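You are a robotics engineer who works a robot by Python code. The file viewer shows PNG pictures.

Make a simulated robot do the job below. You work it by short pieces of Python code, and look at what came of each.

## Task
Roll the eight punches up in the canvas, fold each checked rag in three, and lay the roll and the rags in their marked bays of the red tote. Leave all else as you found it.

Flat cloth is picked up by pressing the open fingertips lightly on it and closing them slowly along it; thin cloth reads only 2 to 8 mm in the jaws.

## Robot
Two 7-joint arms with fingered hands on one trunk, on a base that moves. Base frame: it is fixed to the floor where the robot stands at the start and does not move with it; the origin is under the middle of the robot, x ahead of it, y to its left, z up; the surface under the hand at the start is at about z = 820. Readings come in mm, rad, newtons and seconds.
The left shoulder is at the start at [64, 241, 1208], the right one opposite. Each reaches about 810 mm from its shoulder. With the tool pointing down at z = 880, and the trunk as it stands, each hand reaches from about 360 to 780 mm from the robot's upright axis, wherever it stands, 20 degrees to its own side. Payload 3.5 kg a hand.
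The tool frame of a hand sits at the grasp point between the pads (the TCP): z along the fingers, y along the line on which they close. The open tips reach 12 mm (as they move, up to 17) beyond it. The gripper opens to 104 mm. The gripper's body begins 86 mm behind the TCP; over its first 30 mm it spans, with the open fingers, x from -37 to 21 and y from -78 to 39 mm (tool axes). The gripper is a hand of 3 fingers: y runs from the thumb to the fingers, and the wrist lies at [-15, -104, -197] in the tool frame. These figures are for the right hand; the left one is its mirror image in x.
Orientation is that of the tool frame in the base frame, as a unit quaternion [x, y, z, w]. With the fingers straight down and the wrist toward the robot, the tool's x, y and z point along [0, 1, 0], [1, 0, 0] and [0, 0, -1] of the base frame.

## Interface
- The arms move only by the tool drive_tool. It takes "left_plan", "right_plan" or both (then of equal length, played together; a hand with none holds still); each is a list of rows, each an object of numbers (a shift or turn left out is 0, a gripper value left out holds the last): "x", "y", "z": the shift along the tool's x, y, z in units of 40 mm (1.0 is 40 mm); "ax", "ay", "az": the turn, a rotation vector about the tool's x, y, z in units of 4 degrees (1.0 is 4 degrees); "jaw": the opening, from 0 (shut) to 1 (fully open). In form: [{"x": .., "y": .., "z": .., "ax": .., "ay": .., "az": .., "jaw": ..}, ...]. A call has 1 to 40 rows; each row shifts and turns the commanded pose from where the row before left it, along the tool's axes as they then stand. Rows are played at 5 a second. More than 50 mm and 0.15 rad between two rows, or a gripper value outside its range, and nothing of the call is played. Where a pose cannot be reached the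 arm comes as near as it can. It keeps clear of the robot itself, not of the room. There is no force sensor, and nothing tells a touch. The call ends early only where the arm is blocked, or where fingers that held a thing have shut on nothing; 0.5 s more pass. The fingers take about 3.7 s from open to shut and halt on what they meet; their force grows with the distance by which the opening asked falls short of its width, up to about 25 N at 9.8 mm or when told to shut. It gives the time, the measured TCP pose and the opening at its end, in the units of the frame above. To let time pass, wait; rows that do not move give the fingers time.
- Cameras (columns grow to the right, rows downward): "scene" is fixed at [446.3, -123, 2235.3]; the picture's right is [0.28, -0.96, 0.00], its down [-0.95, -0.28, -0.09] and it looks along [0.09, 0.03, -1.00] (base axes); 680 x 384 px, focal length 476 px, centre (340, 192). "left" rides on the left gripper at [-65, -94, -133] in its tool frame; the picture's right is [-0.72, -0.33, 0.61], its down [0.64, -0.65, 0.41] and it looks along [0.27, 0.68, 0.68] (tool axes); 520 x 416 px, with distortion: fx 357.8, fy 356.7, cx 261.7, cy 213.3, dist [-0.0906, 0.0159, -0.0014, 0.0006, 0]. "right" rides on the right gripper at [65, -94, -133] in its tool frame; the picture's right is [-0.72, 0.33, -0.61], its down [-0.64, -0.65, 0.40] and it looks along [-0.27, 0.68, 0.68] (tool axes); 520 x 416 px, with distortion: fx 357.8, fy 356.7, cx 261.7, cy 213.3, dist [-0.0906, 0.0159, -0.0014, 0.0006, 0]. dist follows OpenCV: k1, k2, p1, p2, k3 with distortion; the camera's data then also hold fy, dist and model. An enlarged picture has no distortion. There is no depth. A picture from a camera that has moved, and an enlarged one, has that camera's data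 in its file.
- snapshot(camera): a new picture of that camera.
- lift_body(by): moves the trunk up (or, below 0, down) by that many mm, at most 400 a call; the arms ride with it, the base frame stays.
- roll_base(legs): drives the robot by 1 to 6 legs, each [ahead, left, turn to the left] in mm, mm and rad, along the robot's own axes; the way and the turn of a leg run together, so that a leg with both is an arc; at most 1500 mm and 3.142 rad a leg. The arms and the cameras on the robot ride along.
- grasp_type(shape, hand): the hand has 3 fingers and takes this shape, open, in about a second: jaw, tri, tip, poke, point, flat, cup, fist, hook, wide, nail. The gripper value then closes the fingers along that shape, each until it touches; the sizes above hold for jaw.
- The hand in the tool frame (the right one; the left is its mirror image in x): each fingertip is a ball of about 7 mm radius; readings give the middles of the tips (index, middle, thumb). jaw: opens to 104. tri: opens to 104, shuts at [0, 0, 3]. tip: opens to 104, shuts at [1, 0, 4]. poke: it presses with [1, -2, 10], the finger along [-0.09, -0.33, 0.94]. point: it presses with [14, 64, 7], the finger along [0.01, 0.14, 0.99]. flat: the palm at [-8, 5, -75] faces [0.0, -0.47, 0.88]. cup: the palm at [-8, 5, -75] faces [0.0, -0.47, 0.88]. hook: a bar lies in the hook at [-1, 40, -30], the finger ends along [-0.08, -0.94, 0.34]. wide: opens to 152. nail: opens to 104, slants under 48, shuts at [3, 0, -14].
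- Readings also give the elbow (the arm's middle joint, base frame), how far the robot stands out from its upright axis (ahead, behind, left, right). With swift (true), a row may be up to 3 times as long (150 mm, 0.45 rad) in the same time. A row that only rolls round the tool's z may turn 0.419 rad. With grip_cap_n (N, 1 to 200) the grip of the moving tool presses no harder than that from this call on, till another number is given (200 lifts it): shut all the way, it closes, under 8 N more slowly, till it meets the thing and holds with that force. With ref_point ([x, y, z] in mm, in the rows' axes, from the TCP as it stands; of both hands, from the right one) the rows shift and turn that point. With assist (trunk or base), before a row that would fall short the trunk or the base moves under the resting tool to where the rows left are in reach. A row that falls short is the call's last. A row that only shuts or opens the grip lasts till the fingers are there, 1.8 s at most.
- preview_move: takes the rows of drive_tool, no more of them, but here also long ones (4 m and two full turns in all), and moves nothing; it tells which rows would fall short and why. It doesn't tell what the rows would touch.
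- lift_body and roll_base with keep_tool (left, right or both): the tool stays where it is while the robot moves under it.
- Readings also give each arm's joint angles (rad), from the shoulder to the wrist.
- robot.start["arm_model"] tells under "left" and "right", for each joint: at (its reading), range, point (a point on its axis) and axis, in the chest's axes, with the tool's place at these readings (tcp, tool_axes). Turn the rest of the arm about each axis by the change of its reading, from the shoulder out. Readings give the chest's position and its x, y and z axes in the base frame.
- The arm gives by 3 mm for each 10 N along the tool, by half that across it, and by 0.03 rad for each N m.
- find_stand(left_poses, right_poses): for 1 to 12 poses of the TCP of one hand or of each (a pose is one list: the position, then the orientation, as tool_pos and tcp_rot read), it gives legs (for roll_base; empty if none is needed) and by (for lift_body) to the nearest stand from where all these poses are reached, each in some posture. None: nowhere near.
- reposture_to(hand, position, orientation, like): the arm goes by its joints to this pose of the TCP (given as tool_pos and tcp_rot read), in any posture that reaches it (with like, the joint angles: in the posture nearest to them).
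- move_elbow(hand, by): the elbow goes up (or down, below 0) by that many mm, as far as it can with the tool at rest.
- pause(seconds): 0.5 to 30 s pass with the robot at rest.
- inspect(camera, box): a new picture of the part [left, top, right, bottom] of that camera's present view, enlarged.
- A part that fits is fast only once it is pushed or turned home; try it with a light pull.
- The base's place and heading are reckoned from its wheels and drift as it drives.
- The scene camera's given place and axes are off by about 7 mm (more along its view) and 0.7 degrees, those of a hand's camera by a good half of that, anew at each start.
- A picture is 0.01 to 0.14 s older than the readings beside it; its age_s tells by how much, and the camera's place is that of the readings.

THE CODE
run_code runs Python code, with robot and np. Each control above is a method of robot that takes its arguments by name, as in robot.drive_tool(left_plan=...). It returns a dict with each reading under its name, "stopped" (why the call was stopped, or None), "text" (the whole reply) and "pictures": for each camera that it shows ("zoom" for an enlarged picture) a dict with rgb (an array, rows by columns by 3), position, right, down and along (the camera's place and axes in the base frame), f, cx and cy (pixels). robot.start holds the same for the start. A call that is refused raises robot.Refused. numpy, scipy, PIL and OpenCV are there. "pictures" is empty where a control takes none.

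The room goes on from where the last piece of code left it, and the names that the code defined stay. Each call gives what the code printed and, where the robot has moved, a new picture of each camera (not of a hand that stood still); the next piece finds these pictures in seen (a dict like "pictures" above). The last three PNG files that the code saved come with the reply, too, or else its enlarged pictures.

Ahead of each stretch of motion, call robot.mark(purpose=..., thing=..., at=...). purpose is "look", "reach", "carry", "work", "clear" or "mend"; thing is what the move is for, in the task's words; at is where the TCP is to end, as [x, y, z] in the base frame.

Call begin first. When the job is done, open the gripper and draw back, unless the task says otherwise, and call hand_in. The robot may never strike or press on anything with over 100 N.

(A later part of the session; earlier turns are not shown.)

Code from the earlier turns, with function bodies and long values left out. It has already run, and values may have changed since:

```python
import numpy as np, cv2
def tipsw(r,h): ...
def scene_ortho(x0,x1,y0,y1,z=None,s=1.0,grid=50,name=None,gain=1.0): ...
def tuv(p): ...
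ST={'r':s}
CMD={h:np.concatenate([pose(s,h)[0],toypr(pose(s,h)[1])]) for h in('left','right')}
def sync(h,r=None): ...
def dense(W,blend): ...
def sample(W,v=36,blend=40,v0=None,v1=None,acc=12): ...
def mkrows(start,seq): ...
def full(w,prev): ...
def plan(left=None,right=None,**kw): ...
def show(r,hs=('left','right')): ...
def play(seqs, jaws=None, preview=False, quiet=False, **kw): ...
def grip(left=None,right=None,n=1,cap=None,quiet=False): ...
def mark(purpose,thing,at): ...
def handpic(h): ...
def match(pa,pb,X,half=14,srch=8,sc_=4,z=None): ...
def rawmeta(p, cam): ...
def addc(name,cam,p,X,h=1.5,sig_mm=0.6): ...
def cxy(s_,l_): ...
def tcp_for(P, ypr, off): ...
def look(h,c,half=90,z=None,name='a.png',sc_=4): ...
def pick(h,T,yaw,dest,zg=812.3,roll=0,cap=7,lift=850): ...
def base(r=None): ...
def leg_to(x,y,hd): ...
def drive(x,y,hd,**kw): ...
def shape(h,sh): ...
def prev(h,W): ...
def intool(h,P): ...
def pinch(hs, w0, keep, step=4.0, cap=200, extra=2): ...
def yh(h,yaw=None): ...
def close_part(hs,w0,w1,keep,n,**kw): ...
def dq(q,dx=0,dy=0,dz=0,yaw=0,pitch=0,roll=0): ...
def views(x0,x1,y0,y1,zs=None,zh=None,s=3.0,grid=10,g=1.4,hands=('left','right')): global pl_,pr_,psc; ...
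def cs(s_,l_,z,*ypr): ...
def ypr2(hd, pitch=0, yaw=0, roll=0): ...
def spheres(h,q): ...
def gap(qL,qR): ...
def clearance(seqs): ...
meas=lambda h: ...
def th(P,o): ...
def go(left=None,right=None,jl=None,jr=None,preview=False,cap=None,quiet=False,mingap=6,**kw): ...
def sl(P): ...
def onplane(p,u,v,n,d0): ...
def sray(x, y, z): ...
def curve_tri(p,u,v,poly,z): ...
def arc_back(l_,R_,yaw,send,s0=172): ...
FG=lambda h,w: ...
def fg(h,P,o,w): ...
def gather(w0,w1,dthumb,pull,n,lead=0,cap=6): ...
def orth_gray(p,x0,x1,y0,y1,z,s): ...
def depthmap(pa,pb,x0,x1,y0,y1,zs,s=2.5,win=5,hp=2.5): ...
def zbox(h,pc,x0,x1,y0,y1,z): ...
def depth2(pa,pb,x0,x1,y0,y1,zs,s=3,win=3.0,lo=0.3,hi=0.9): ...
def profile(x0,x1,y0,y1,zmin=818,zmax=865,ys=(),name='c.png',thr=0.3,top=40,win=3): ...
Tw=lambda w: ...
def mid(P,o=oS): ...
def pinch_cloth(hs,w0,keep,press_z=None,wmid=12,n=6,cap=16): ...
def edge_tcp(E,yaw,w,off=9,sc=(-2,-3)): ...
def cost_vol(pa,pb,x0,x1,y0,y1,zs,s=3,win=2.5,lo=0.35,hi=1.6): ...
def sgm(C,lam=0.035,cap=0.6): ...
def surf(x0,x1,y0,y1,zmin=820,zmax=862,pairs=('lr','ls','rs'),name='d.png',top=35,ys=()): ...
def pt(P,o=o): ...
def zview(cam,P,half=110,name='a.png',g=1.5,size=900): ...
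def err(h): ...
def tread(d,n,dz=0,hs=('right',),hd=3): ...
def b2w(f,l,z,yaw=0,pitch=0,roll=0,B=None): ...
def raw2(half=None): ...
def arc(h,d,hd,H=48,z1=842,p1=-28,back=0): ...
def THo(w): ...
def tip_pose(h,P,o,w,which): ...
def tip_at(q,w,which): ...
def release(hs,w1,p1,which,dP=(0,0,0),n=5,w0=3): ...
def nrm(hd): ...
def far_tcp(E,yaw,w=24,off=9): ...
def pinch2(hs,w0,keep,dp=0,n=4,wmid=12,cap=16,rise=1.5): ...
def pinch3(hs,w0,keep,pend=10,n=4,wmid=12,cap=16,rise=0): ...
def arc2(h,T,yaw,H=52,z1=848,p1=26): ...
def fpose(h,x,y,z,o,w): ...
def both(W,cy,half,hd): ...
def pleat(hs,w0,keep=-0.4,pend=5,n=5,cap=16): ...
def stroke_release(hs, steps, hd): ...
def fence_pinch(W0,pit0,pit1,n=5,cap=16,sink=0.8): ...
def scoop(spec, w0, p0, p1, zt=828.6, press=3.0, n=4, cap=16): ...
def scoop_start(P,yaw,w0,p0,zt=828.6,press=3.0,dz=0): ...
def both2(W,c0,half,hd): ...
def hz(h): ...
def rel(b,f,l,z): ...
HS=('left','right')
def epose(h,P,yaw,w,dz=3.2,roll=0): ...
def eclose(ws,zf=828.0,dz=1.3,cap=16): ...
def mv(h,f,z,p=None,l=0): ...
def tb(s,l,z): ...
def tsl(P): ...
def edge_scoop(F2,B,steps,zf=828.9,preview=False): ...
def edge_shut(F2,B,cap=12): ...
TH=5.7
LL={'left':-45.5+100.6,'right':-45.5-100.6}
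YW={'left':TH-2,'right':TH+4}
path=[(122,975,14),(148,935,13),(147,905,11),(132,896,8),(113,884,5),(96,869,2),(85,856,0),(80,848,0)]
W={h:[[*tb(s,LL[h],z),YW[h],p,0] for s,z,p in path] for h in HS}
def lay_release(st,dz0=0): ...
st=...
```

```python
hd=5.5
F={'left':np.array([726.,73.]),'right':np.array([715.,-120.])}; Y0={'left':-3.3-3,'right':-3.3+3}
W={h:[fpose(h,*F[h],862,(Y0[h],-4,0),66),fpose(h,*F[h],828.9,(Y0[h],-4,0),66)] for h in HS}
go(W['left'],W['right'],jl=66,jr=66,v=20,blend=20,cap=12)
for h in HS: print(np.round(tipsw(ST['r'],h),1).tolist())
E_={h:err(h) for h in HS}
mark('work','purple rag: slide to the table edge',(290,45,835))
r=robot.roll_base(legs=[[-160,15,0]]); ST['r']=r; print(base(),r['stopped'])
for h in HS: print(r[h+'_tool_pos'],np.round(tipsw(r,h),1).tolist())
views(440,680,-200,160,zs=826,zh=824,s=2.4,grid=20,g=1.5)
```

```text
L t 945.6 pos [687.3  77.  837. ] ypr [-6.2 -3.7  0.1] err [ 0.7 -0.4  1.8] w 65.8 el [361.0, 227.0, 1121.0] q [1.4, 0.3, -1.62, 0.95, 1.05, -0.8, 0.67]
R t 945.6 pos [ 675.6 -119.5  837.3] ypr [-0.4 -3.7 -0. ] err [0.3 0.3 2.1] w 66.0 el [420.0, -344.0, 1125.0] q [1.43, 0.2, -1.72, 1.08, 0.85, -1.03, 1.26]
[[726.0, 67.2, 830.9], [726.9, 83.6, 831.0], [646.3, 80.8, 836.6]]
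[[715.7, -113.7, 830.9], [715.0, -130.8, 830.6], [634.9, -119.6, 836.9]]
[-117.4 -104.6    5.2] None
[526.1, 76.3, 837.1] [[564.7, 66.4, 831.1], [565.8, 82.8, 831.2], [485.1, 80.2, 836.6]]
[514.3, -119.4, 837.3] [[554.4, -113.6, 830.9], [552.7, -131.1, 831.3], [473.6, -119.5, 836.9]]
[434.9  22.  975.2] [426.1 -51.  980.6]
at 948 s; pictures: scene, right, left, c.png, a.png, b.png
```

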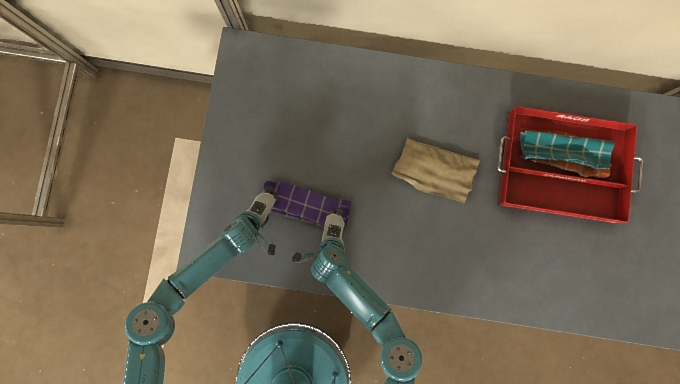

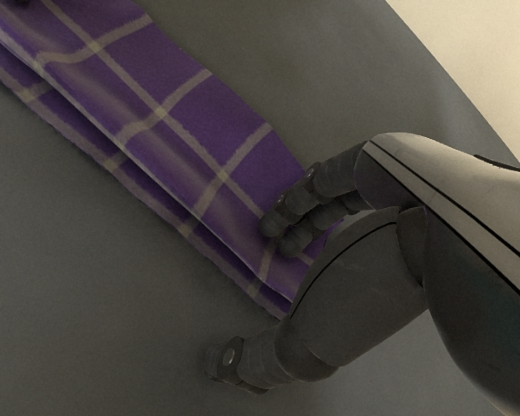

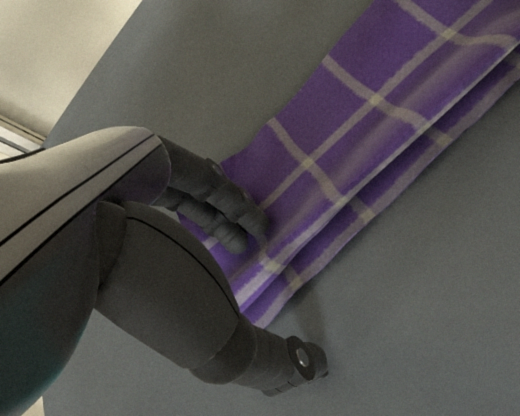

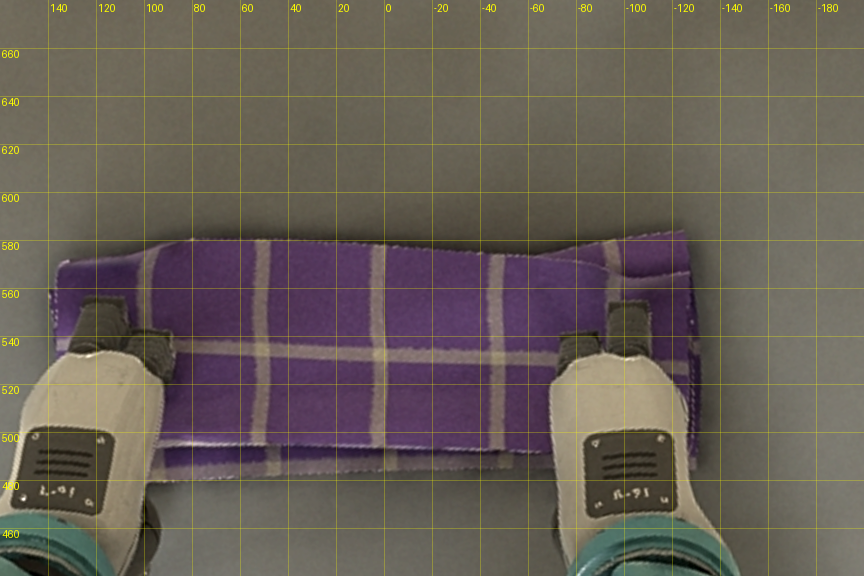

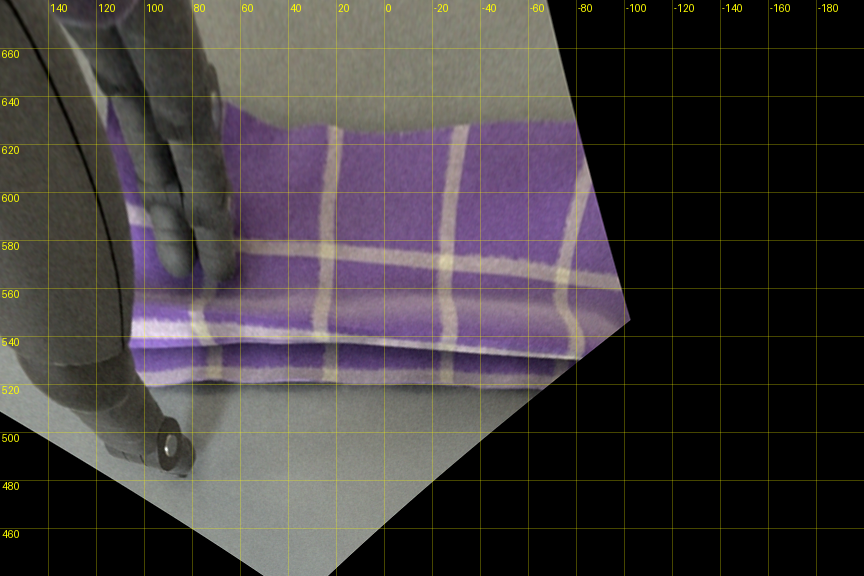

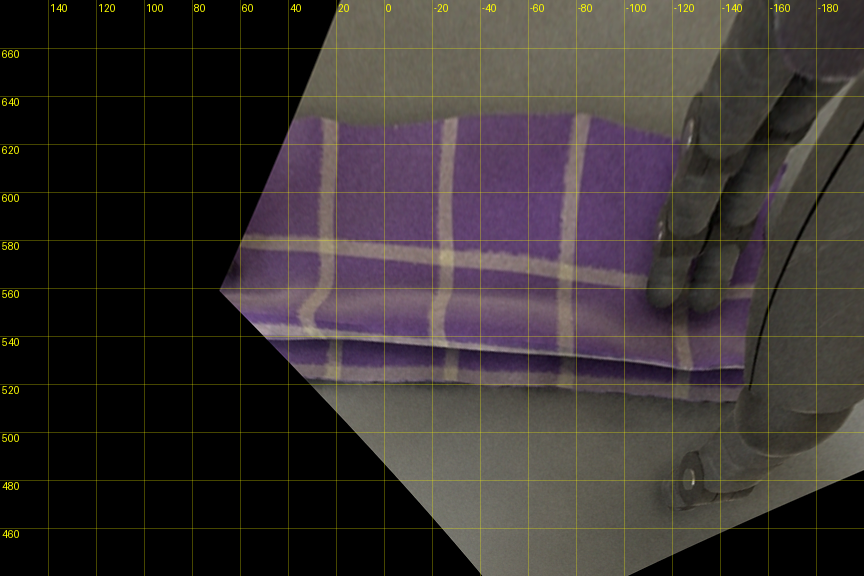

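```python
for h in HS:
    CMD[h][:2]=np.array(r[h+'_tool_pos'][:2])-E_[h][:2]; CMD[h][3]-=0.1
    print(tip_at(CMD[h],66,'f'))
F2={'left':np.array([333.5,51.2]),'right':np.array([351.9,-140.6])}; YW={'left':hd-3,'right':hd+3}
go([fpose('left',*F2['left'],828.9,(YW['left'],-4,0),66)],[fpose('right',*F2['right'],828.9,(YW['right'],-4,0),66)],v=22)
for h in HS: print(np.round(tipsw(ST['r'],h),1).tolist())
views(240,440,-210,130,zs=824,zh=820.4,s=2.6)
```

```text
[564.8  72.2 828.9]
[ 553.7 -120.   828.9]
L t 950.6 pos [294.9  49.2 836.8] ypr [ 2.3 -3.2 -0.1] err [ 1.  -0.3  1.6] w 66.8 el [136.0, 327.0, 1097.0] q [1.25, 0.67, -1.7, 2.12, 0.46, -1.38, 1.57]
R t 950.6 pos [ 313.1 -145.9  836.9] ypr [ 8.3 -3.5 -0.3] err [0.4 0.6 1.7] w 66.4 el [235.0, -443.0, 1114.0] q [1.37, 0.53, -1.83, 2.06, 0.52, -1.39, 1.69]
[[334.6, 45.3, 831.1], [334.4, 62.2, 831.0], [253.8, 46.8, 836.0]]
[[351.9, -134.1, 830.6], [354.3, -151.3, 830.9], [272.9, -152.2, 836.4]]
[212.3 -18.1 974.9] [215.4 -91.4 979.4]
at 951 s; pictures: scene, right, left, c.png, a.png, b.png
```

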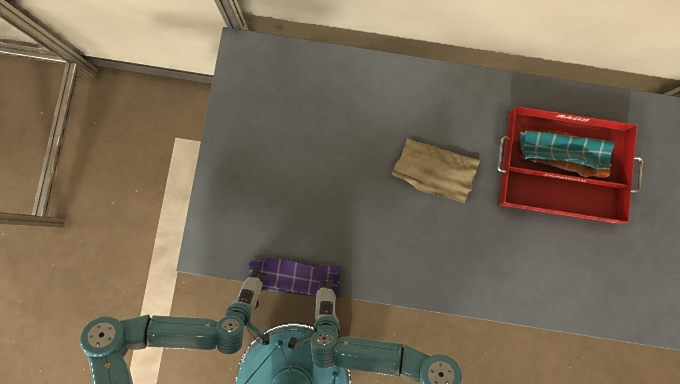

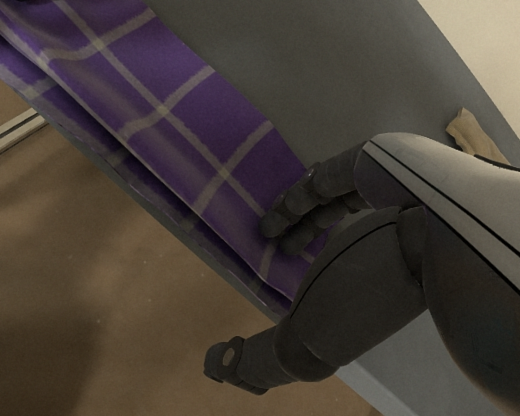

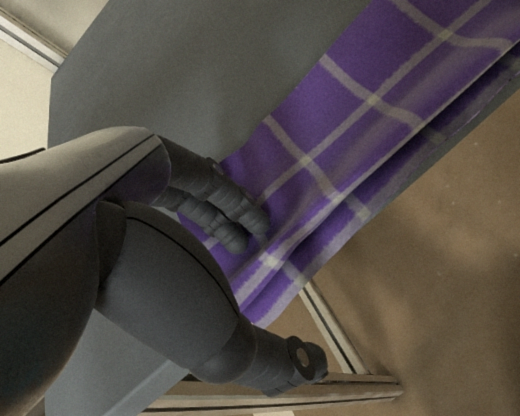

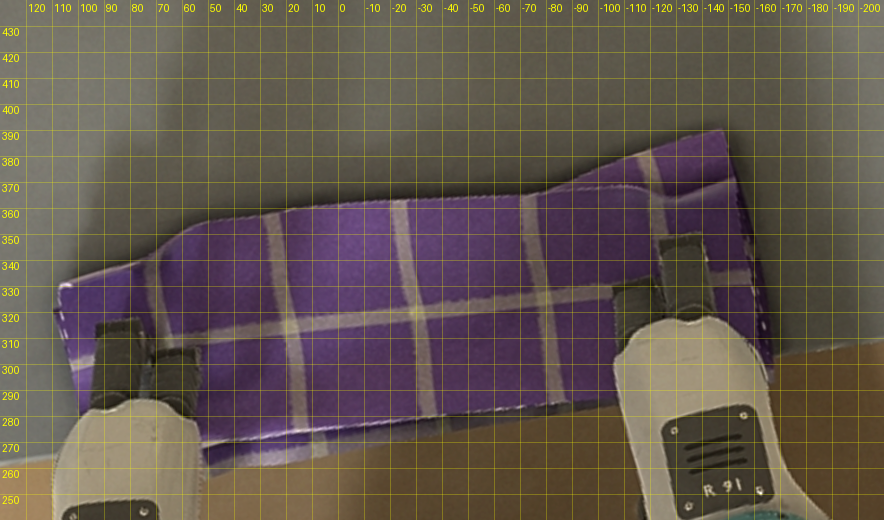

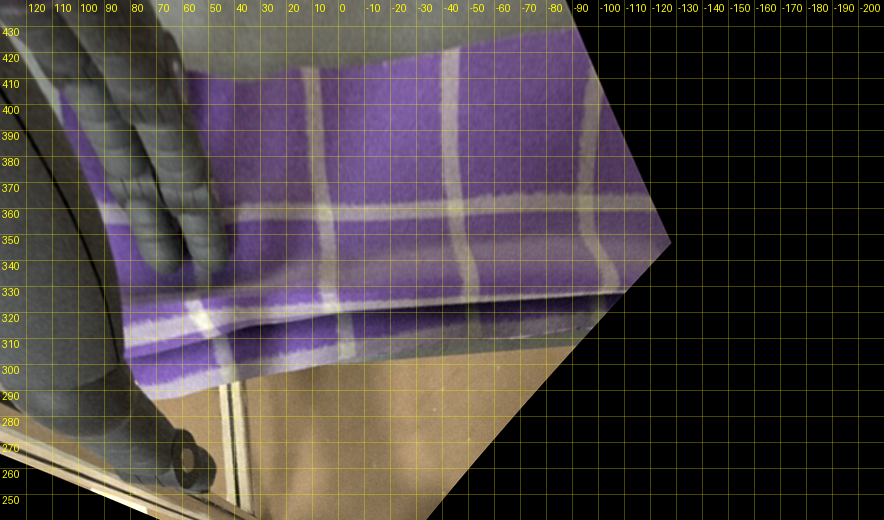

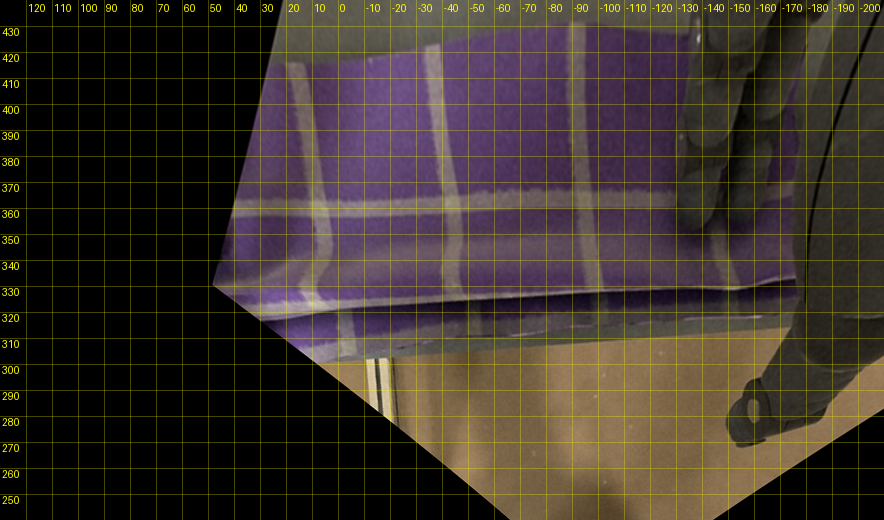

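```python
hd=4.8
B={'left':11,'right':15}
steps=[(0.3,62,1),(0.6,57,9),(0.9,52,16),(1,47,22),(1,42,26),(1,37,29),(1,32,30),(1,27,30),(1,23,29)]
r=edge_scoop(F2,B,steps,preview=True)
assert 'every row is in reach' in r['text']
mark('reach','purple rag',fpose('left',*(F2['left']-nrm(hd)*12),832,(YW['left'],15,0),4))
r=edge_scoop(F2,B,steps)
for h in HS: print(np.round(tipsw(r,h),1).tolist())
raw2(110)
```

```text
9 rows; every row is in reach
left fingertips at the last pose, as now bent (base frame): [[343.0, 45.0, 839.0], [342.0, 62.0, 839.0], [272.0, 48.0, 801.0]]
right fingertips at the last pose, as now bent (base frame): [[356.0, -133.0, 840.0], [358.0, -149.0, 840.0], [286.0, -149.0, 801.0]]
L t 953.2 pos [306.3  48.4 825. ] ypr [ 2.8 29.6 -0.2] err [ 1.6 -1.1  2. ] w 23.2 el [109.0, 316.0, 1045.0] q [1.04, 0.64, -1.93, 2.1, -0.45, -1.53, 1.87]
R t 953.2 pos [ 320.2 -143.1  825.8] ypr [ 8.3 29.6 -0. ] err [0.9 1.4 2.8] w 23.2 el [215.0, -428.0, 1060.0] q [1.18, 0.46, -2.08, 2.06, -0.33, -1.65, 1.99]
[[320.6, 43.6, 828.8], [322.6, 60.0, 831.3], [297.7, 46.9, 818.5]]
[[334.1, -134.9, 830.4], [338.9, -151.7, 832.9], [308.9, -143.7, 818.3]]
left [np.float64(160.346642234113), np.float64(195.1380630590038), np.float64(380.346642234113), np.float64(371.1380630590038)] (417, 520, 3) 1.3461538461538463
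right [np.float64(147.04338211023622), np.float64(197.14000041366347), np.float64(367.0433821102362), np.float64(373.1400004136635)] (417, 520, 3) 1.3461538461538463
at 953 s; pictures: scene, right, left, a.png, b.png
```

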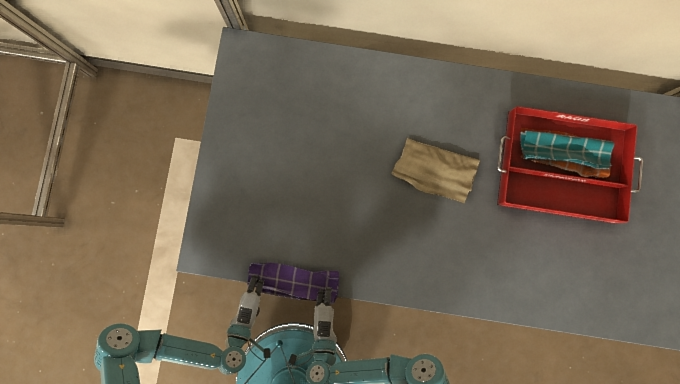

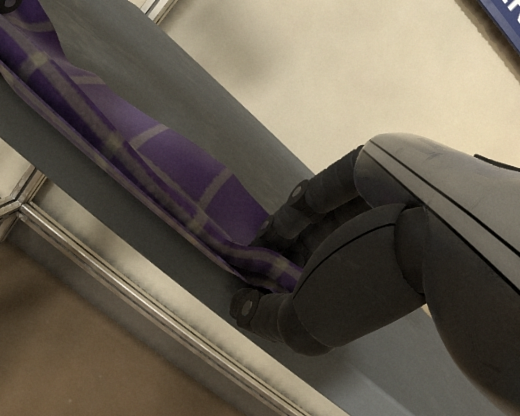

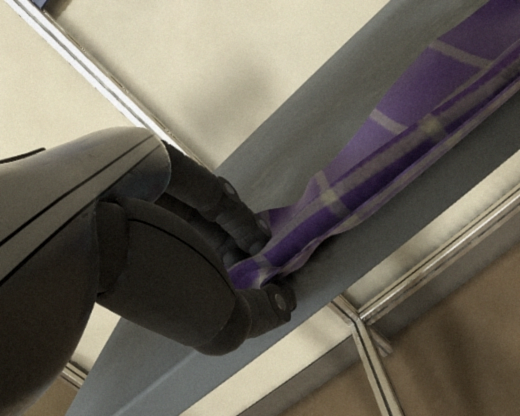

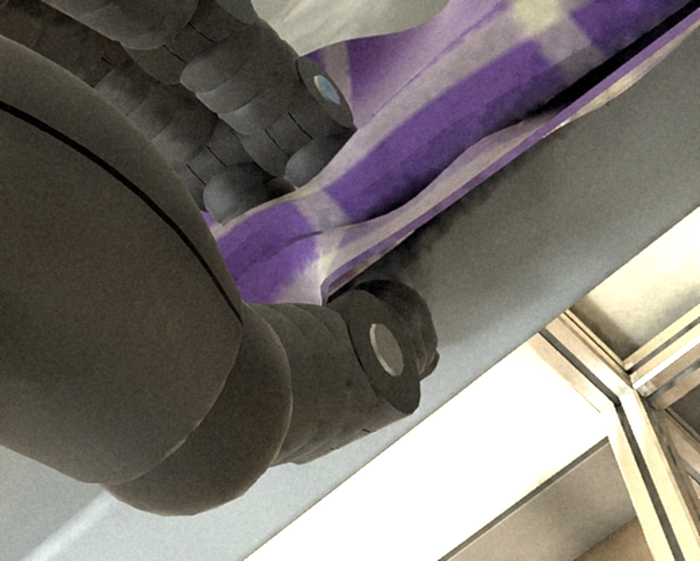

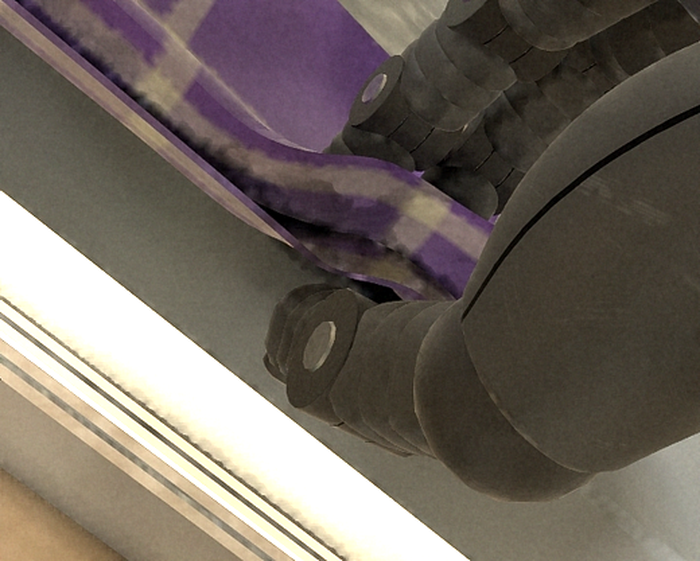

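```python
edge_shut(F2,B)
raw2(110)
```

```text
L t 955.6 pos [312.7  49.2 833.3] ypr [ 2.5 16.5  0. ] err [ 1.7 -0.5  0.7] w 9.2 el [122.0, 324.0, 1070.0] q [1.14, 0.66, -1.82, 2.15, -0.07, -1.45, 1.74]
R t 955.6 pos [ 326.5 -142.9  834.1] ypr [ 8.4 16.2 -0.1] err [1.  0.6 1.5] w 12.4 el [228.0, -437.0, 1090.1] q [1.29, 0.51, -1.97, 2.11, 0.02, -1.51, 1.89]
[[321.2, 43.6, 832.3], [322.0, 59.9, 833.6], [306.4, 47.7, 830.1]] [[-6.0, 7.6, 3.3], [10.3, 9.4, 2.5], [-1.2, -7.0, 1.3]]
[[333.3, -135.5, 834.5], [339.7, -151.5, 834.6], [319.1, -142.1, 831.5]] [[6.3, 7.6, 1.8], [-10.4, 11.5, 2.8], [1.9, -7.6, 0.5]]
left [np.float64(160.71769158103183), np.float64(195.79214012228306), np.float64(380.71769158103183), np.float64(371.79214012228306)] (417, 520, 3) 1.3461538461538463
right [np.float64(147.7955633593428), np.float64(196.19155693190652), np.float64(367.7955633593428), np.float64(372.1915569319065)] (417, 520, 3) 1.3461538461538463
at 956 s; pictures: scene, right, left, a.png, b.png
```

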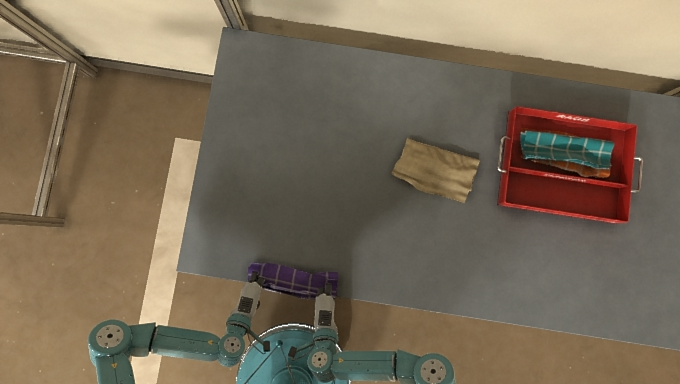

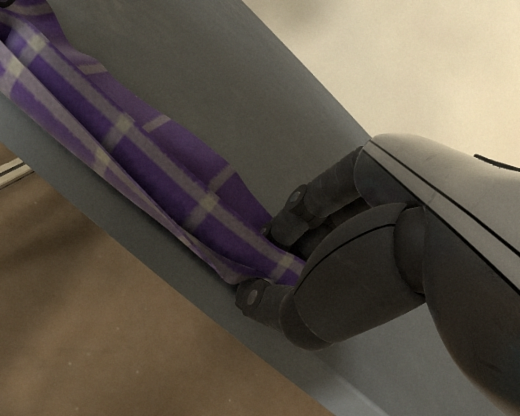

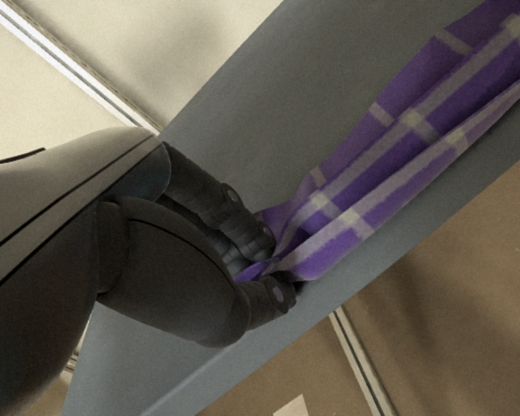

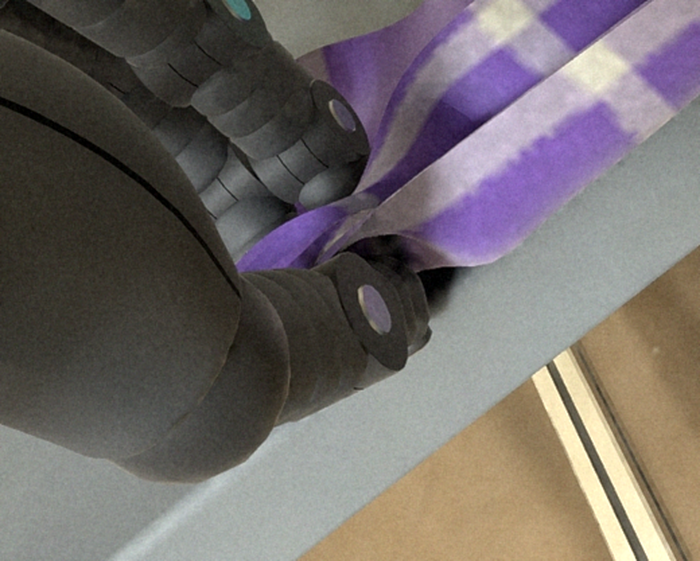

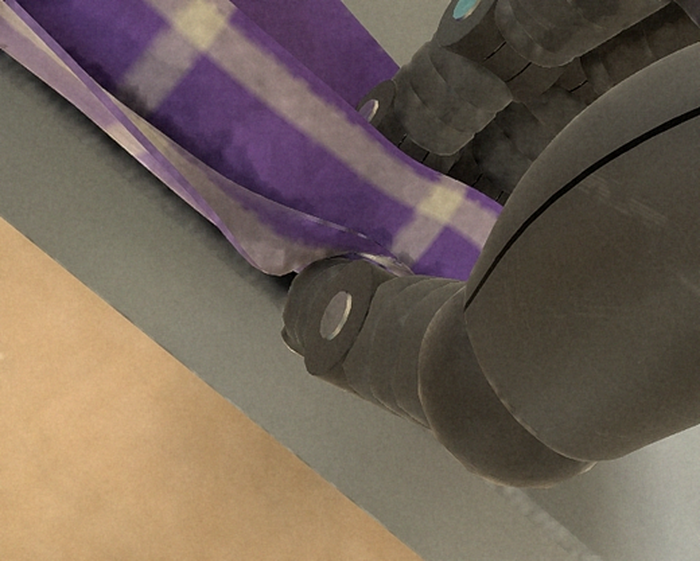

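```python
mark('carry','purple rag',tb(80,50,865))
go([mv('left',14,865),mv('left',60,925),mv('left',180,1020,14)],[mv('right',14,865),mv('right',60,925),mv('right',180,1020,14)],v=24,blend=25)
zview('left',CMD['left'][:3]+[0,-40,-35],170,'a.png',g=1.5); zview('right',CMD['right'][:3]+[0,30,-35],170,'b.png',g=1.7)
scene_ortho(400,580,-200,170,z=980,s=2.4,grid=10,name='c.png',gain=1.3);
```

```text
L t 958.6 pos [ 491.1   64.3 1021.8] ypr [ 2.6 14.5 -0.1] err [ 0.8 -0.5  1.8] w 7.2 el [180.0, 302.0, 1185.0] q [1.6, 0.56, -1.52, 1.72, 0.65, -1.22, 1.26]
R t 958.6 pos [ 505.6 -127.8 1022.2] ypr [ 8.3 14.3  0.1] err [0.7 0.6 2.2] w 10.2 el [258.0, -424.0, 1211.0] q [1.71, 0.48, -1.66, 1.69, 0.7, -1.2, 1.38]
left [np.float64(208.19071047500375), np.float64(137.19362758459528), 520, np.float64(409.1936275845953)] (417, 520, 3) 1.7307692307692308
right [np.float64(4.309751648734789), np.float64(144.31649029219068), np.float64(344.3097516487348), 416] (417, 520, 3) 1.7307692307692308
at 959 s; pictures: scene, right, left, a.png, b.png, c.png
```

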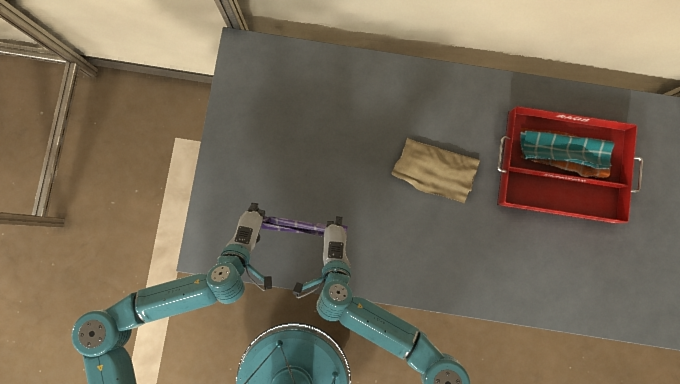

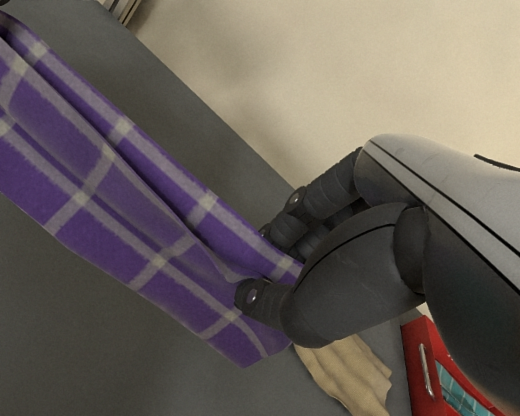

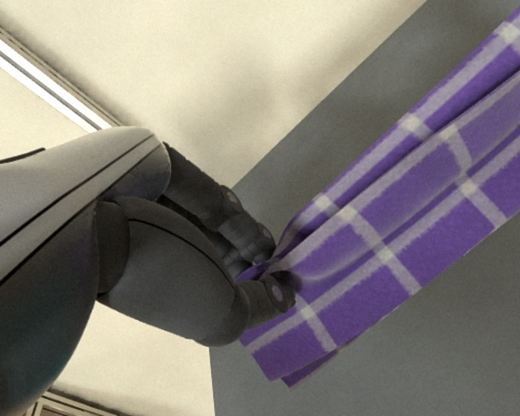

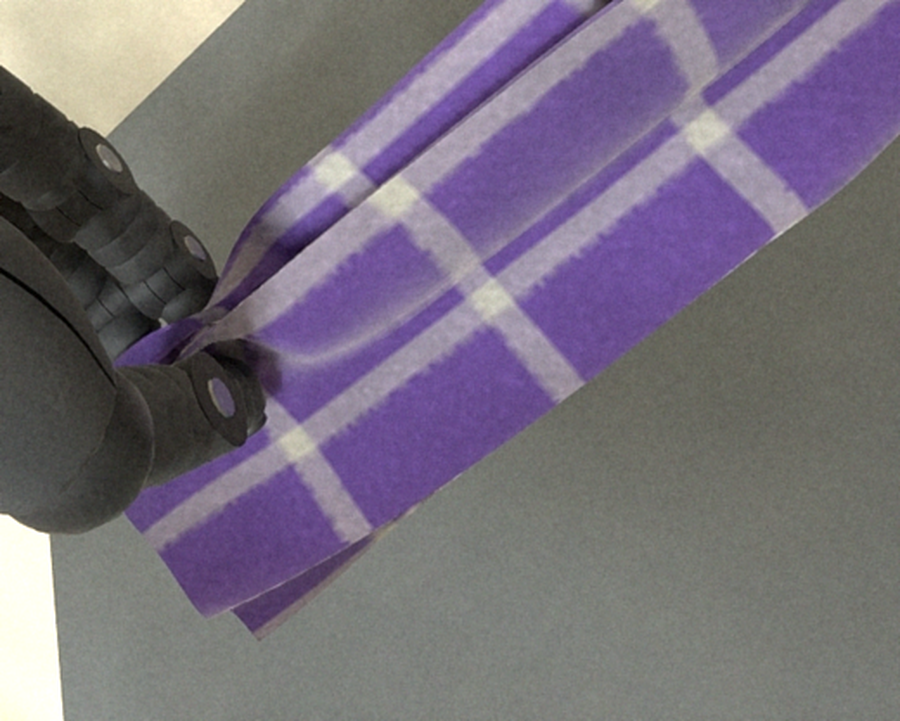

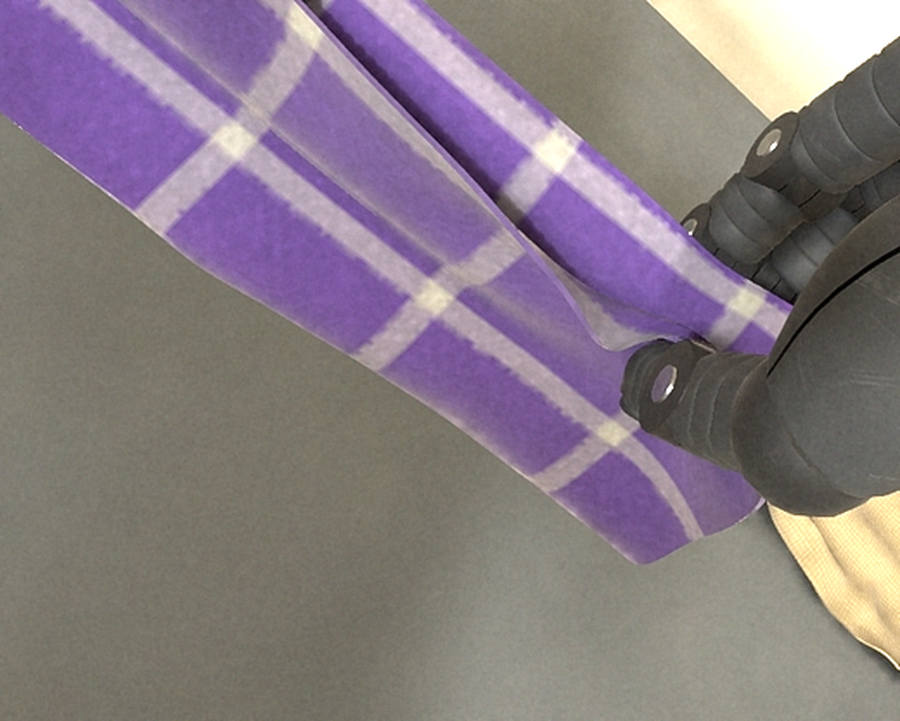

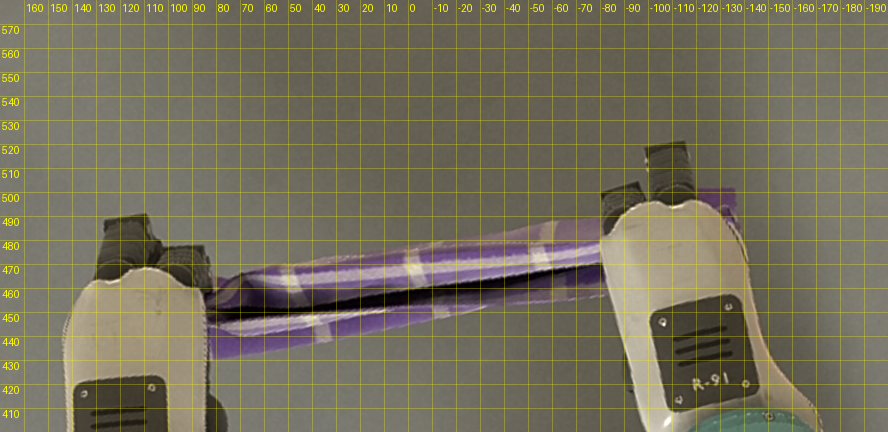

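```python
r=drive(248,-836,6.2)
views(760,1060,-940,-520,zs=890,zh=890,s=2.1,grid=20)
```

```text
base [ 235.9 -833.1    5.6] uv [-161.7 -616.3] chest [282.9, -829.1, 1211.6]
L t 963.6 pos [ 846.6 -660.6 1021.6] ypr [ 3.1 14.6 -0.1] err [0. 0. 0.] w 7.2 el [534.0, -425.0, 1185.0] q [1.6, 0.56, -1.52, 1.72, 0.65, -1.22, 1.26]
R t 963.6 pos [ 862.4 -852.6 1022.2] ypr [ 8.7 14.5  0. ] err [0. 0. 0.] w 10.2 el [617.0, -1152.0, 1211.0] q [1.71, 0.48, -1.66, 1.69, 0.7, -1.2, 1.38]
[ 726.9 -731.7 1126.2] [ 725.3 -806.3 1130.3]
at 964 s; pictures: scene, right, left, c.png, a.png, b.png
```

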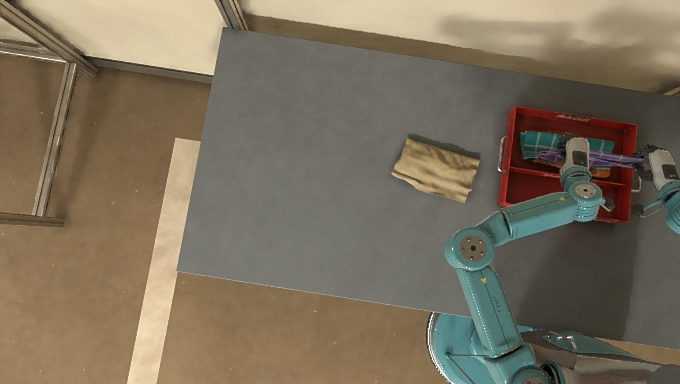

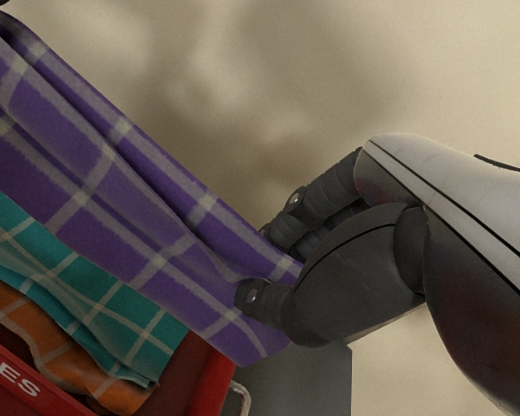

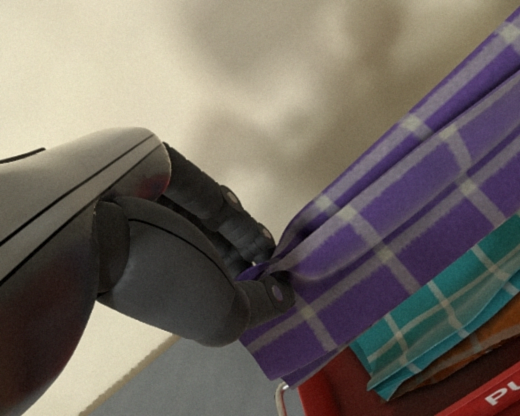

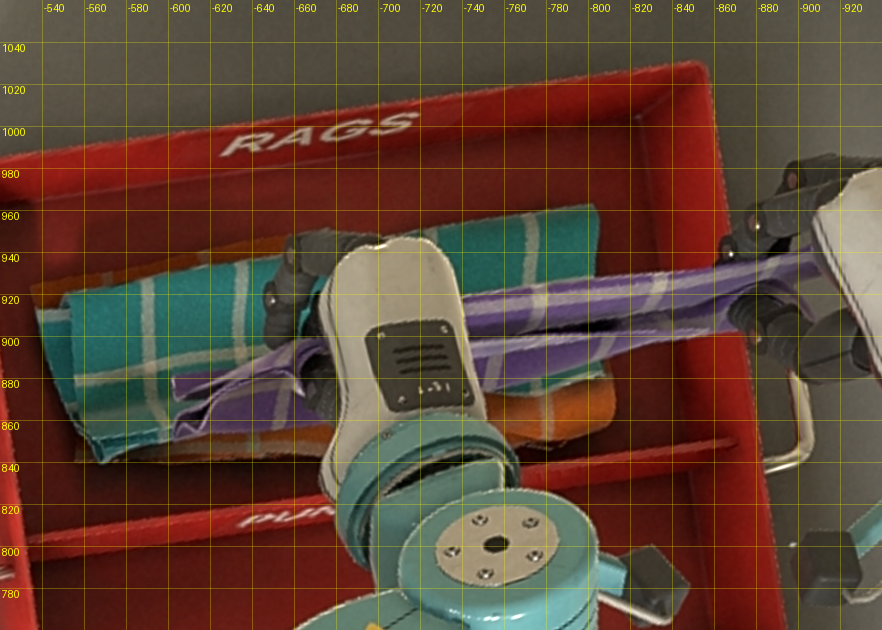

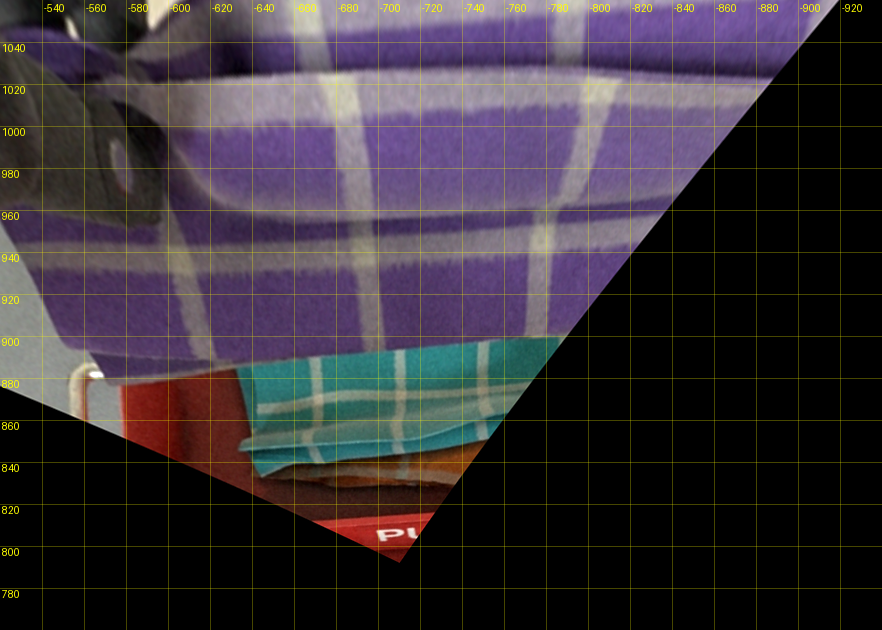

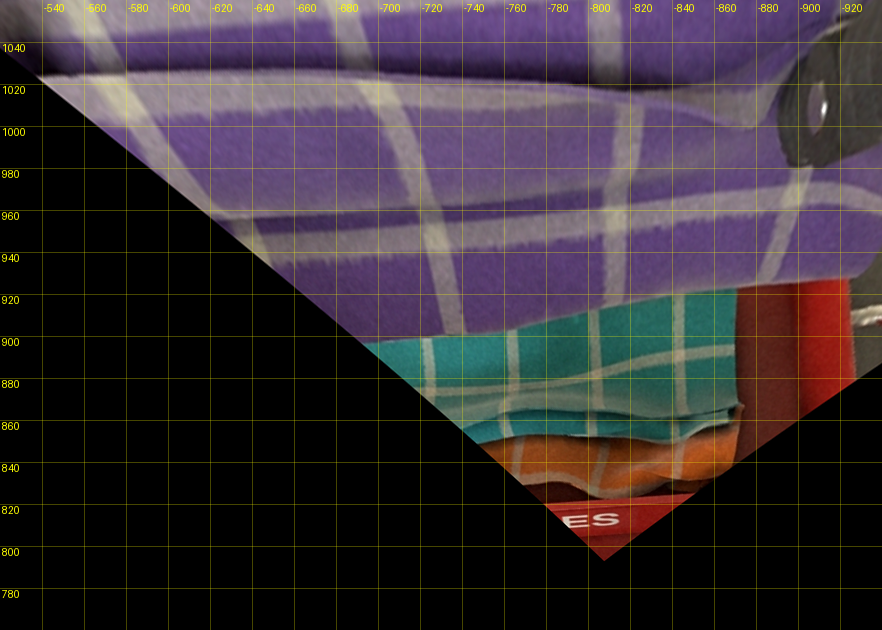

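```python
D0=np.array([815.,-713.]); TH=5.0
print(tsl(CMD['left']),tsl(CMD['right']))
LL={'left':-45.5+96.3,'right':-45.5-96.3}; YW={'left':TH-2,'right':TH+4}
path=[(112,990,14),(146,955,13),(146,926,11),(130,915,8),(111,902,5),(93,886,2),(80,871,0),(73,860,0)]
W={h:[[*tb(s,LL[h],z),YW[h],p,0] for s,z,p in path] for h in HS}
mark('carry','purple rag',W['left'][-1])
go(W['left'],W['right'],v=17,blend=12)
scene_ortho(780,1060,-900,-500,z=850,s=2.2,grid=20,name='c.png',gain=1.4);
zview('left',CMD['left'][:3]+[10,-40,0],170,'a.png',g=1.6); zview('right',CMD['right'][:3]+[10,40,0],170,'b.png',g=1.9);
```

```text
[36.  49.4] [  35.1 -143.2]
L t 967.6 pos [ 883.3 -656.8  859.8] ypr [ 2.9 -0.2  0. ] err [ 0.  -0.8 -0.2] w 7.2 el [554.0, -494.0, 1123.0] q [1.4, 0.32, -1.57, 1.09, 0.82, -0.93, 0.99]
R t 967.6 pos [ 900.6 -848.9  859.7] ypr [8.9 0.  0.2] err [ 0.5 -1.  -0.3] w 10.0 el [620.0, -1080.0, 1136.0] q [1.46, 0.23, -1.7, 1.04, 0.88, -0.89, 1.07]
left [np.float64(156.96935780494954), np.float64(83.61890186413783), np.float64(496.96935780494954), np.float64(355.6189018641378)] (417, 520, 3) 1.7307692307692308
right [np.float64(41.394753512798275), np.float64(78.368251344967), np.float64(381.3947535127983), np.float64(350.368251344967)] (417, 520, 3) 1.7307692307692308
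at 968 s; pictures: scene, right, left, c.png, a.png, b.png
```

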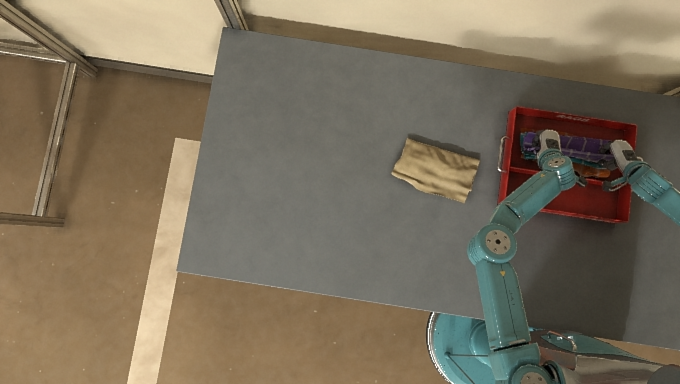

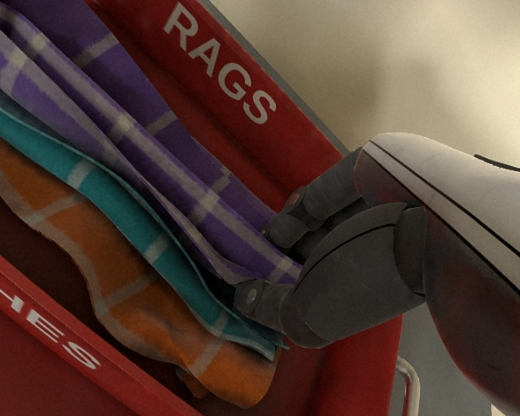

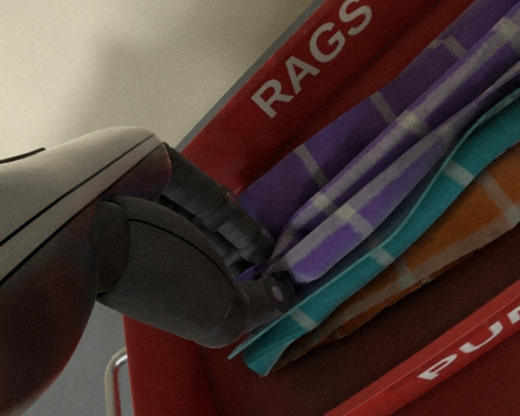

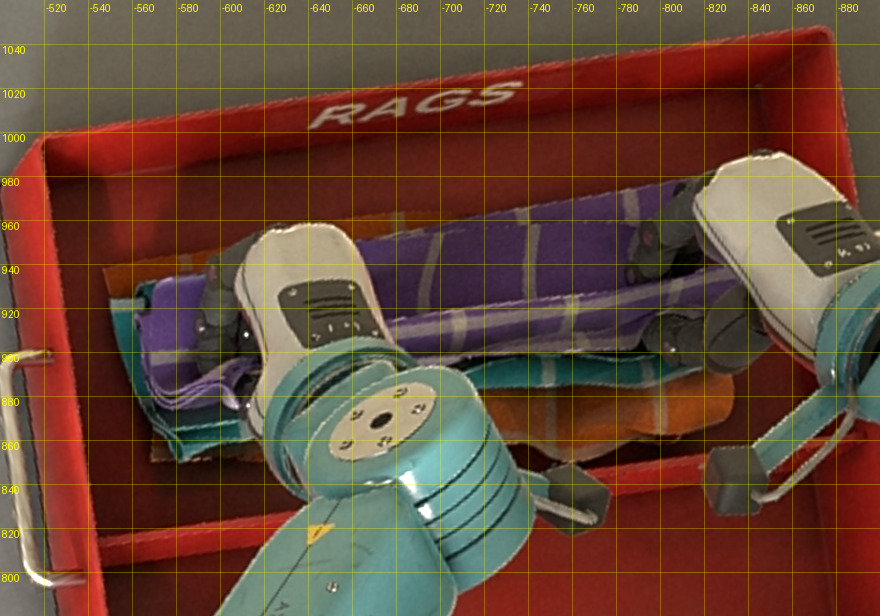

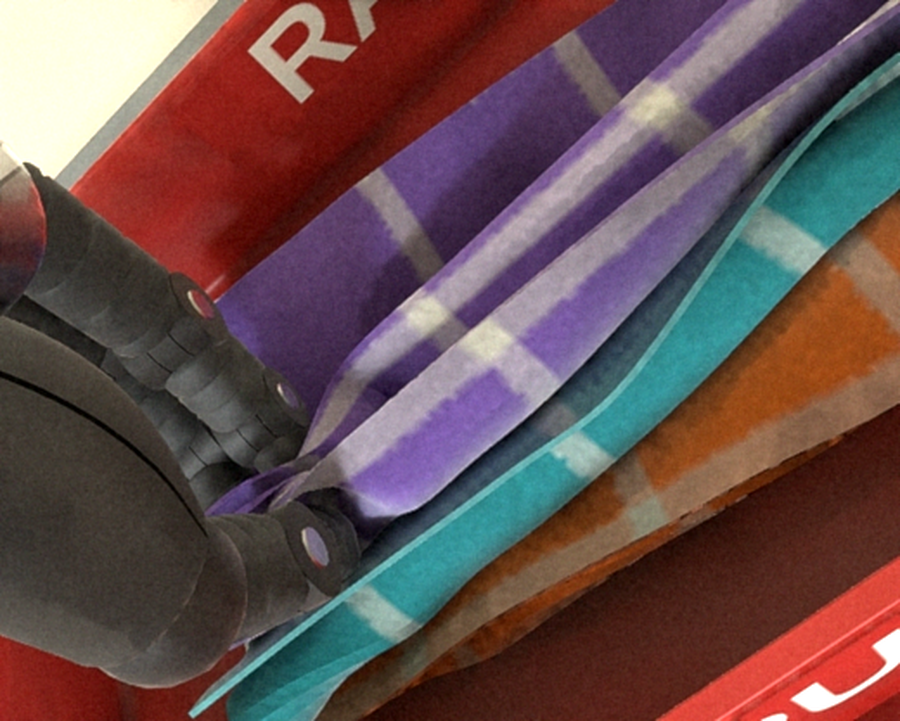

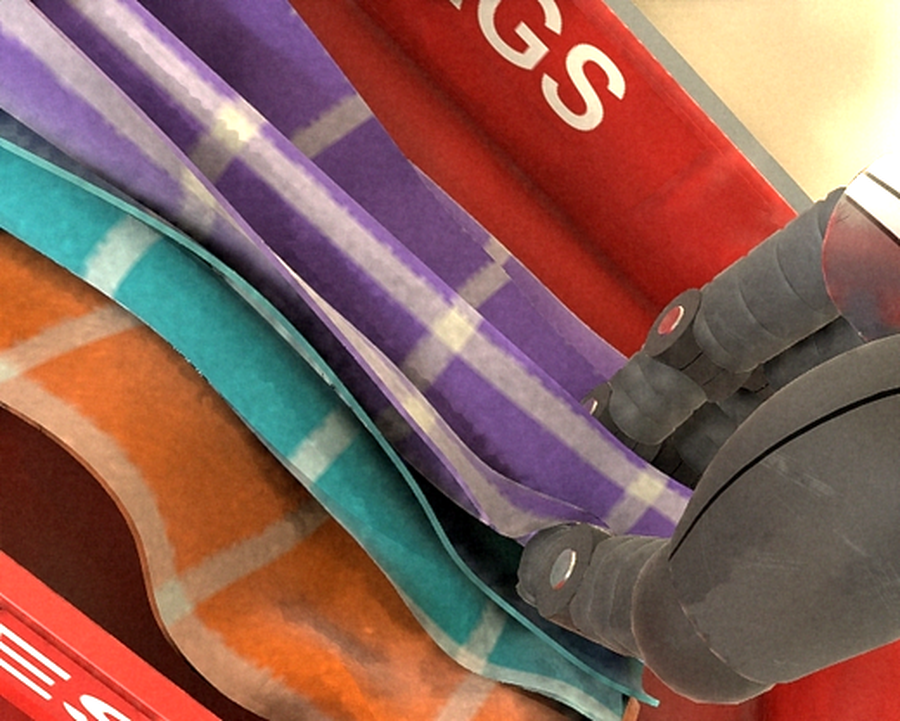

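```python
mark('clear','purple rag',tb(60,50,950))
st=[(10,-5,0,2),(16,-10,-1,3),(22,-14,-4,3),(27,-16,-8,2),(27,-16,-14,2),(27,-16,-18,6),(27,-14,-18,20),(27,-11,-11,42),(27,-8,-4,66),(27,-6,0,84),(27,-5,0,90)]
r=lay_release(st)
views(780,1040,-930,-550,zs=855,zh=855,s=2.3,grid=20,g=1.6)
```

```text
[np.float64(69.9), np.float64(66.3), np.float64(60.9), np.float64(54.8), np.float64(48.8), np.float64(44.8), np.float64(44.5), np.float64(51.1), np.float64(57.7), np.float64(61.5), np.float64(61.4)]
L t 970.4 pos [ 871.9 -657.6  951.9] ypr [ 2.9 -5.2  0.1] err [ 0.2 -1.   0.1] w 26.6 el [560.0, -481.0, 1171.0] q [1.56, 0.36, -1.52, 1.2, 1.03, -1.16, 0.89]
R t 970.4 pos [ 889.2 -850.5  952.1] ypr [ 8.9 -4.9  0.2] err [ 0.6 -0.8  0.3] w 27.8 el [628.0, -1094.0, 1187.0] q [1.63, 0.28, -1.64, 1.16, 1.1, -1.11, 0.96]
[ 794.5 -726.  1092.2] [ 794.2 -797.7 1097.3]
at 970 s; pictures: scene, right, left, c.png, a.png, b.png
```

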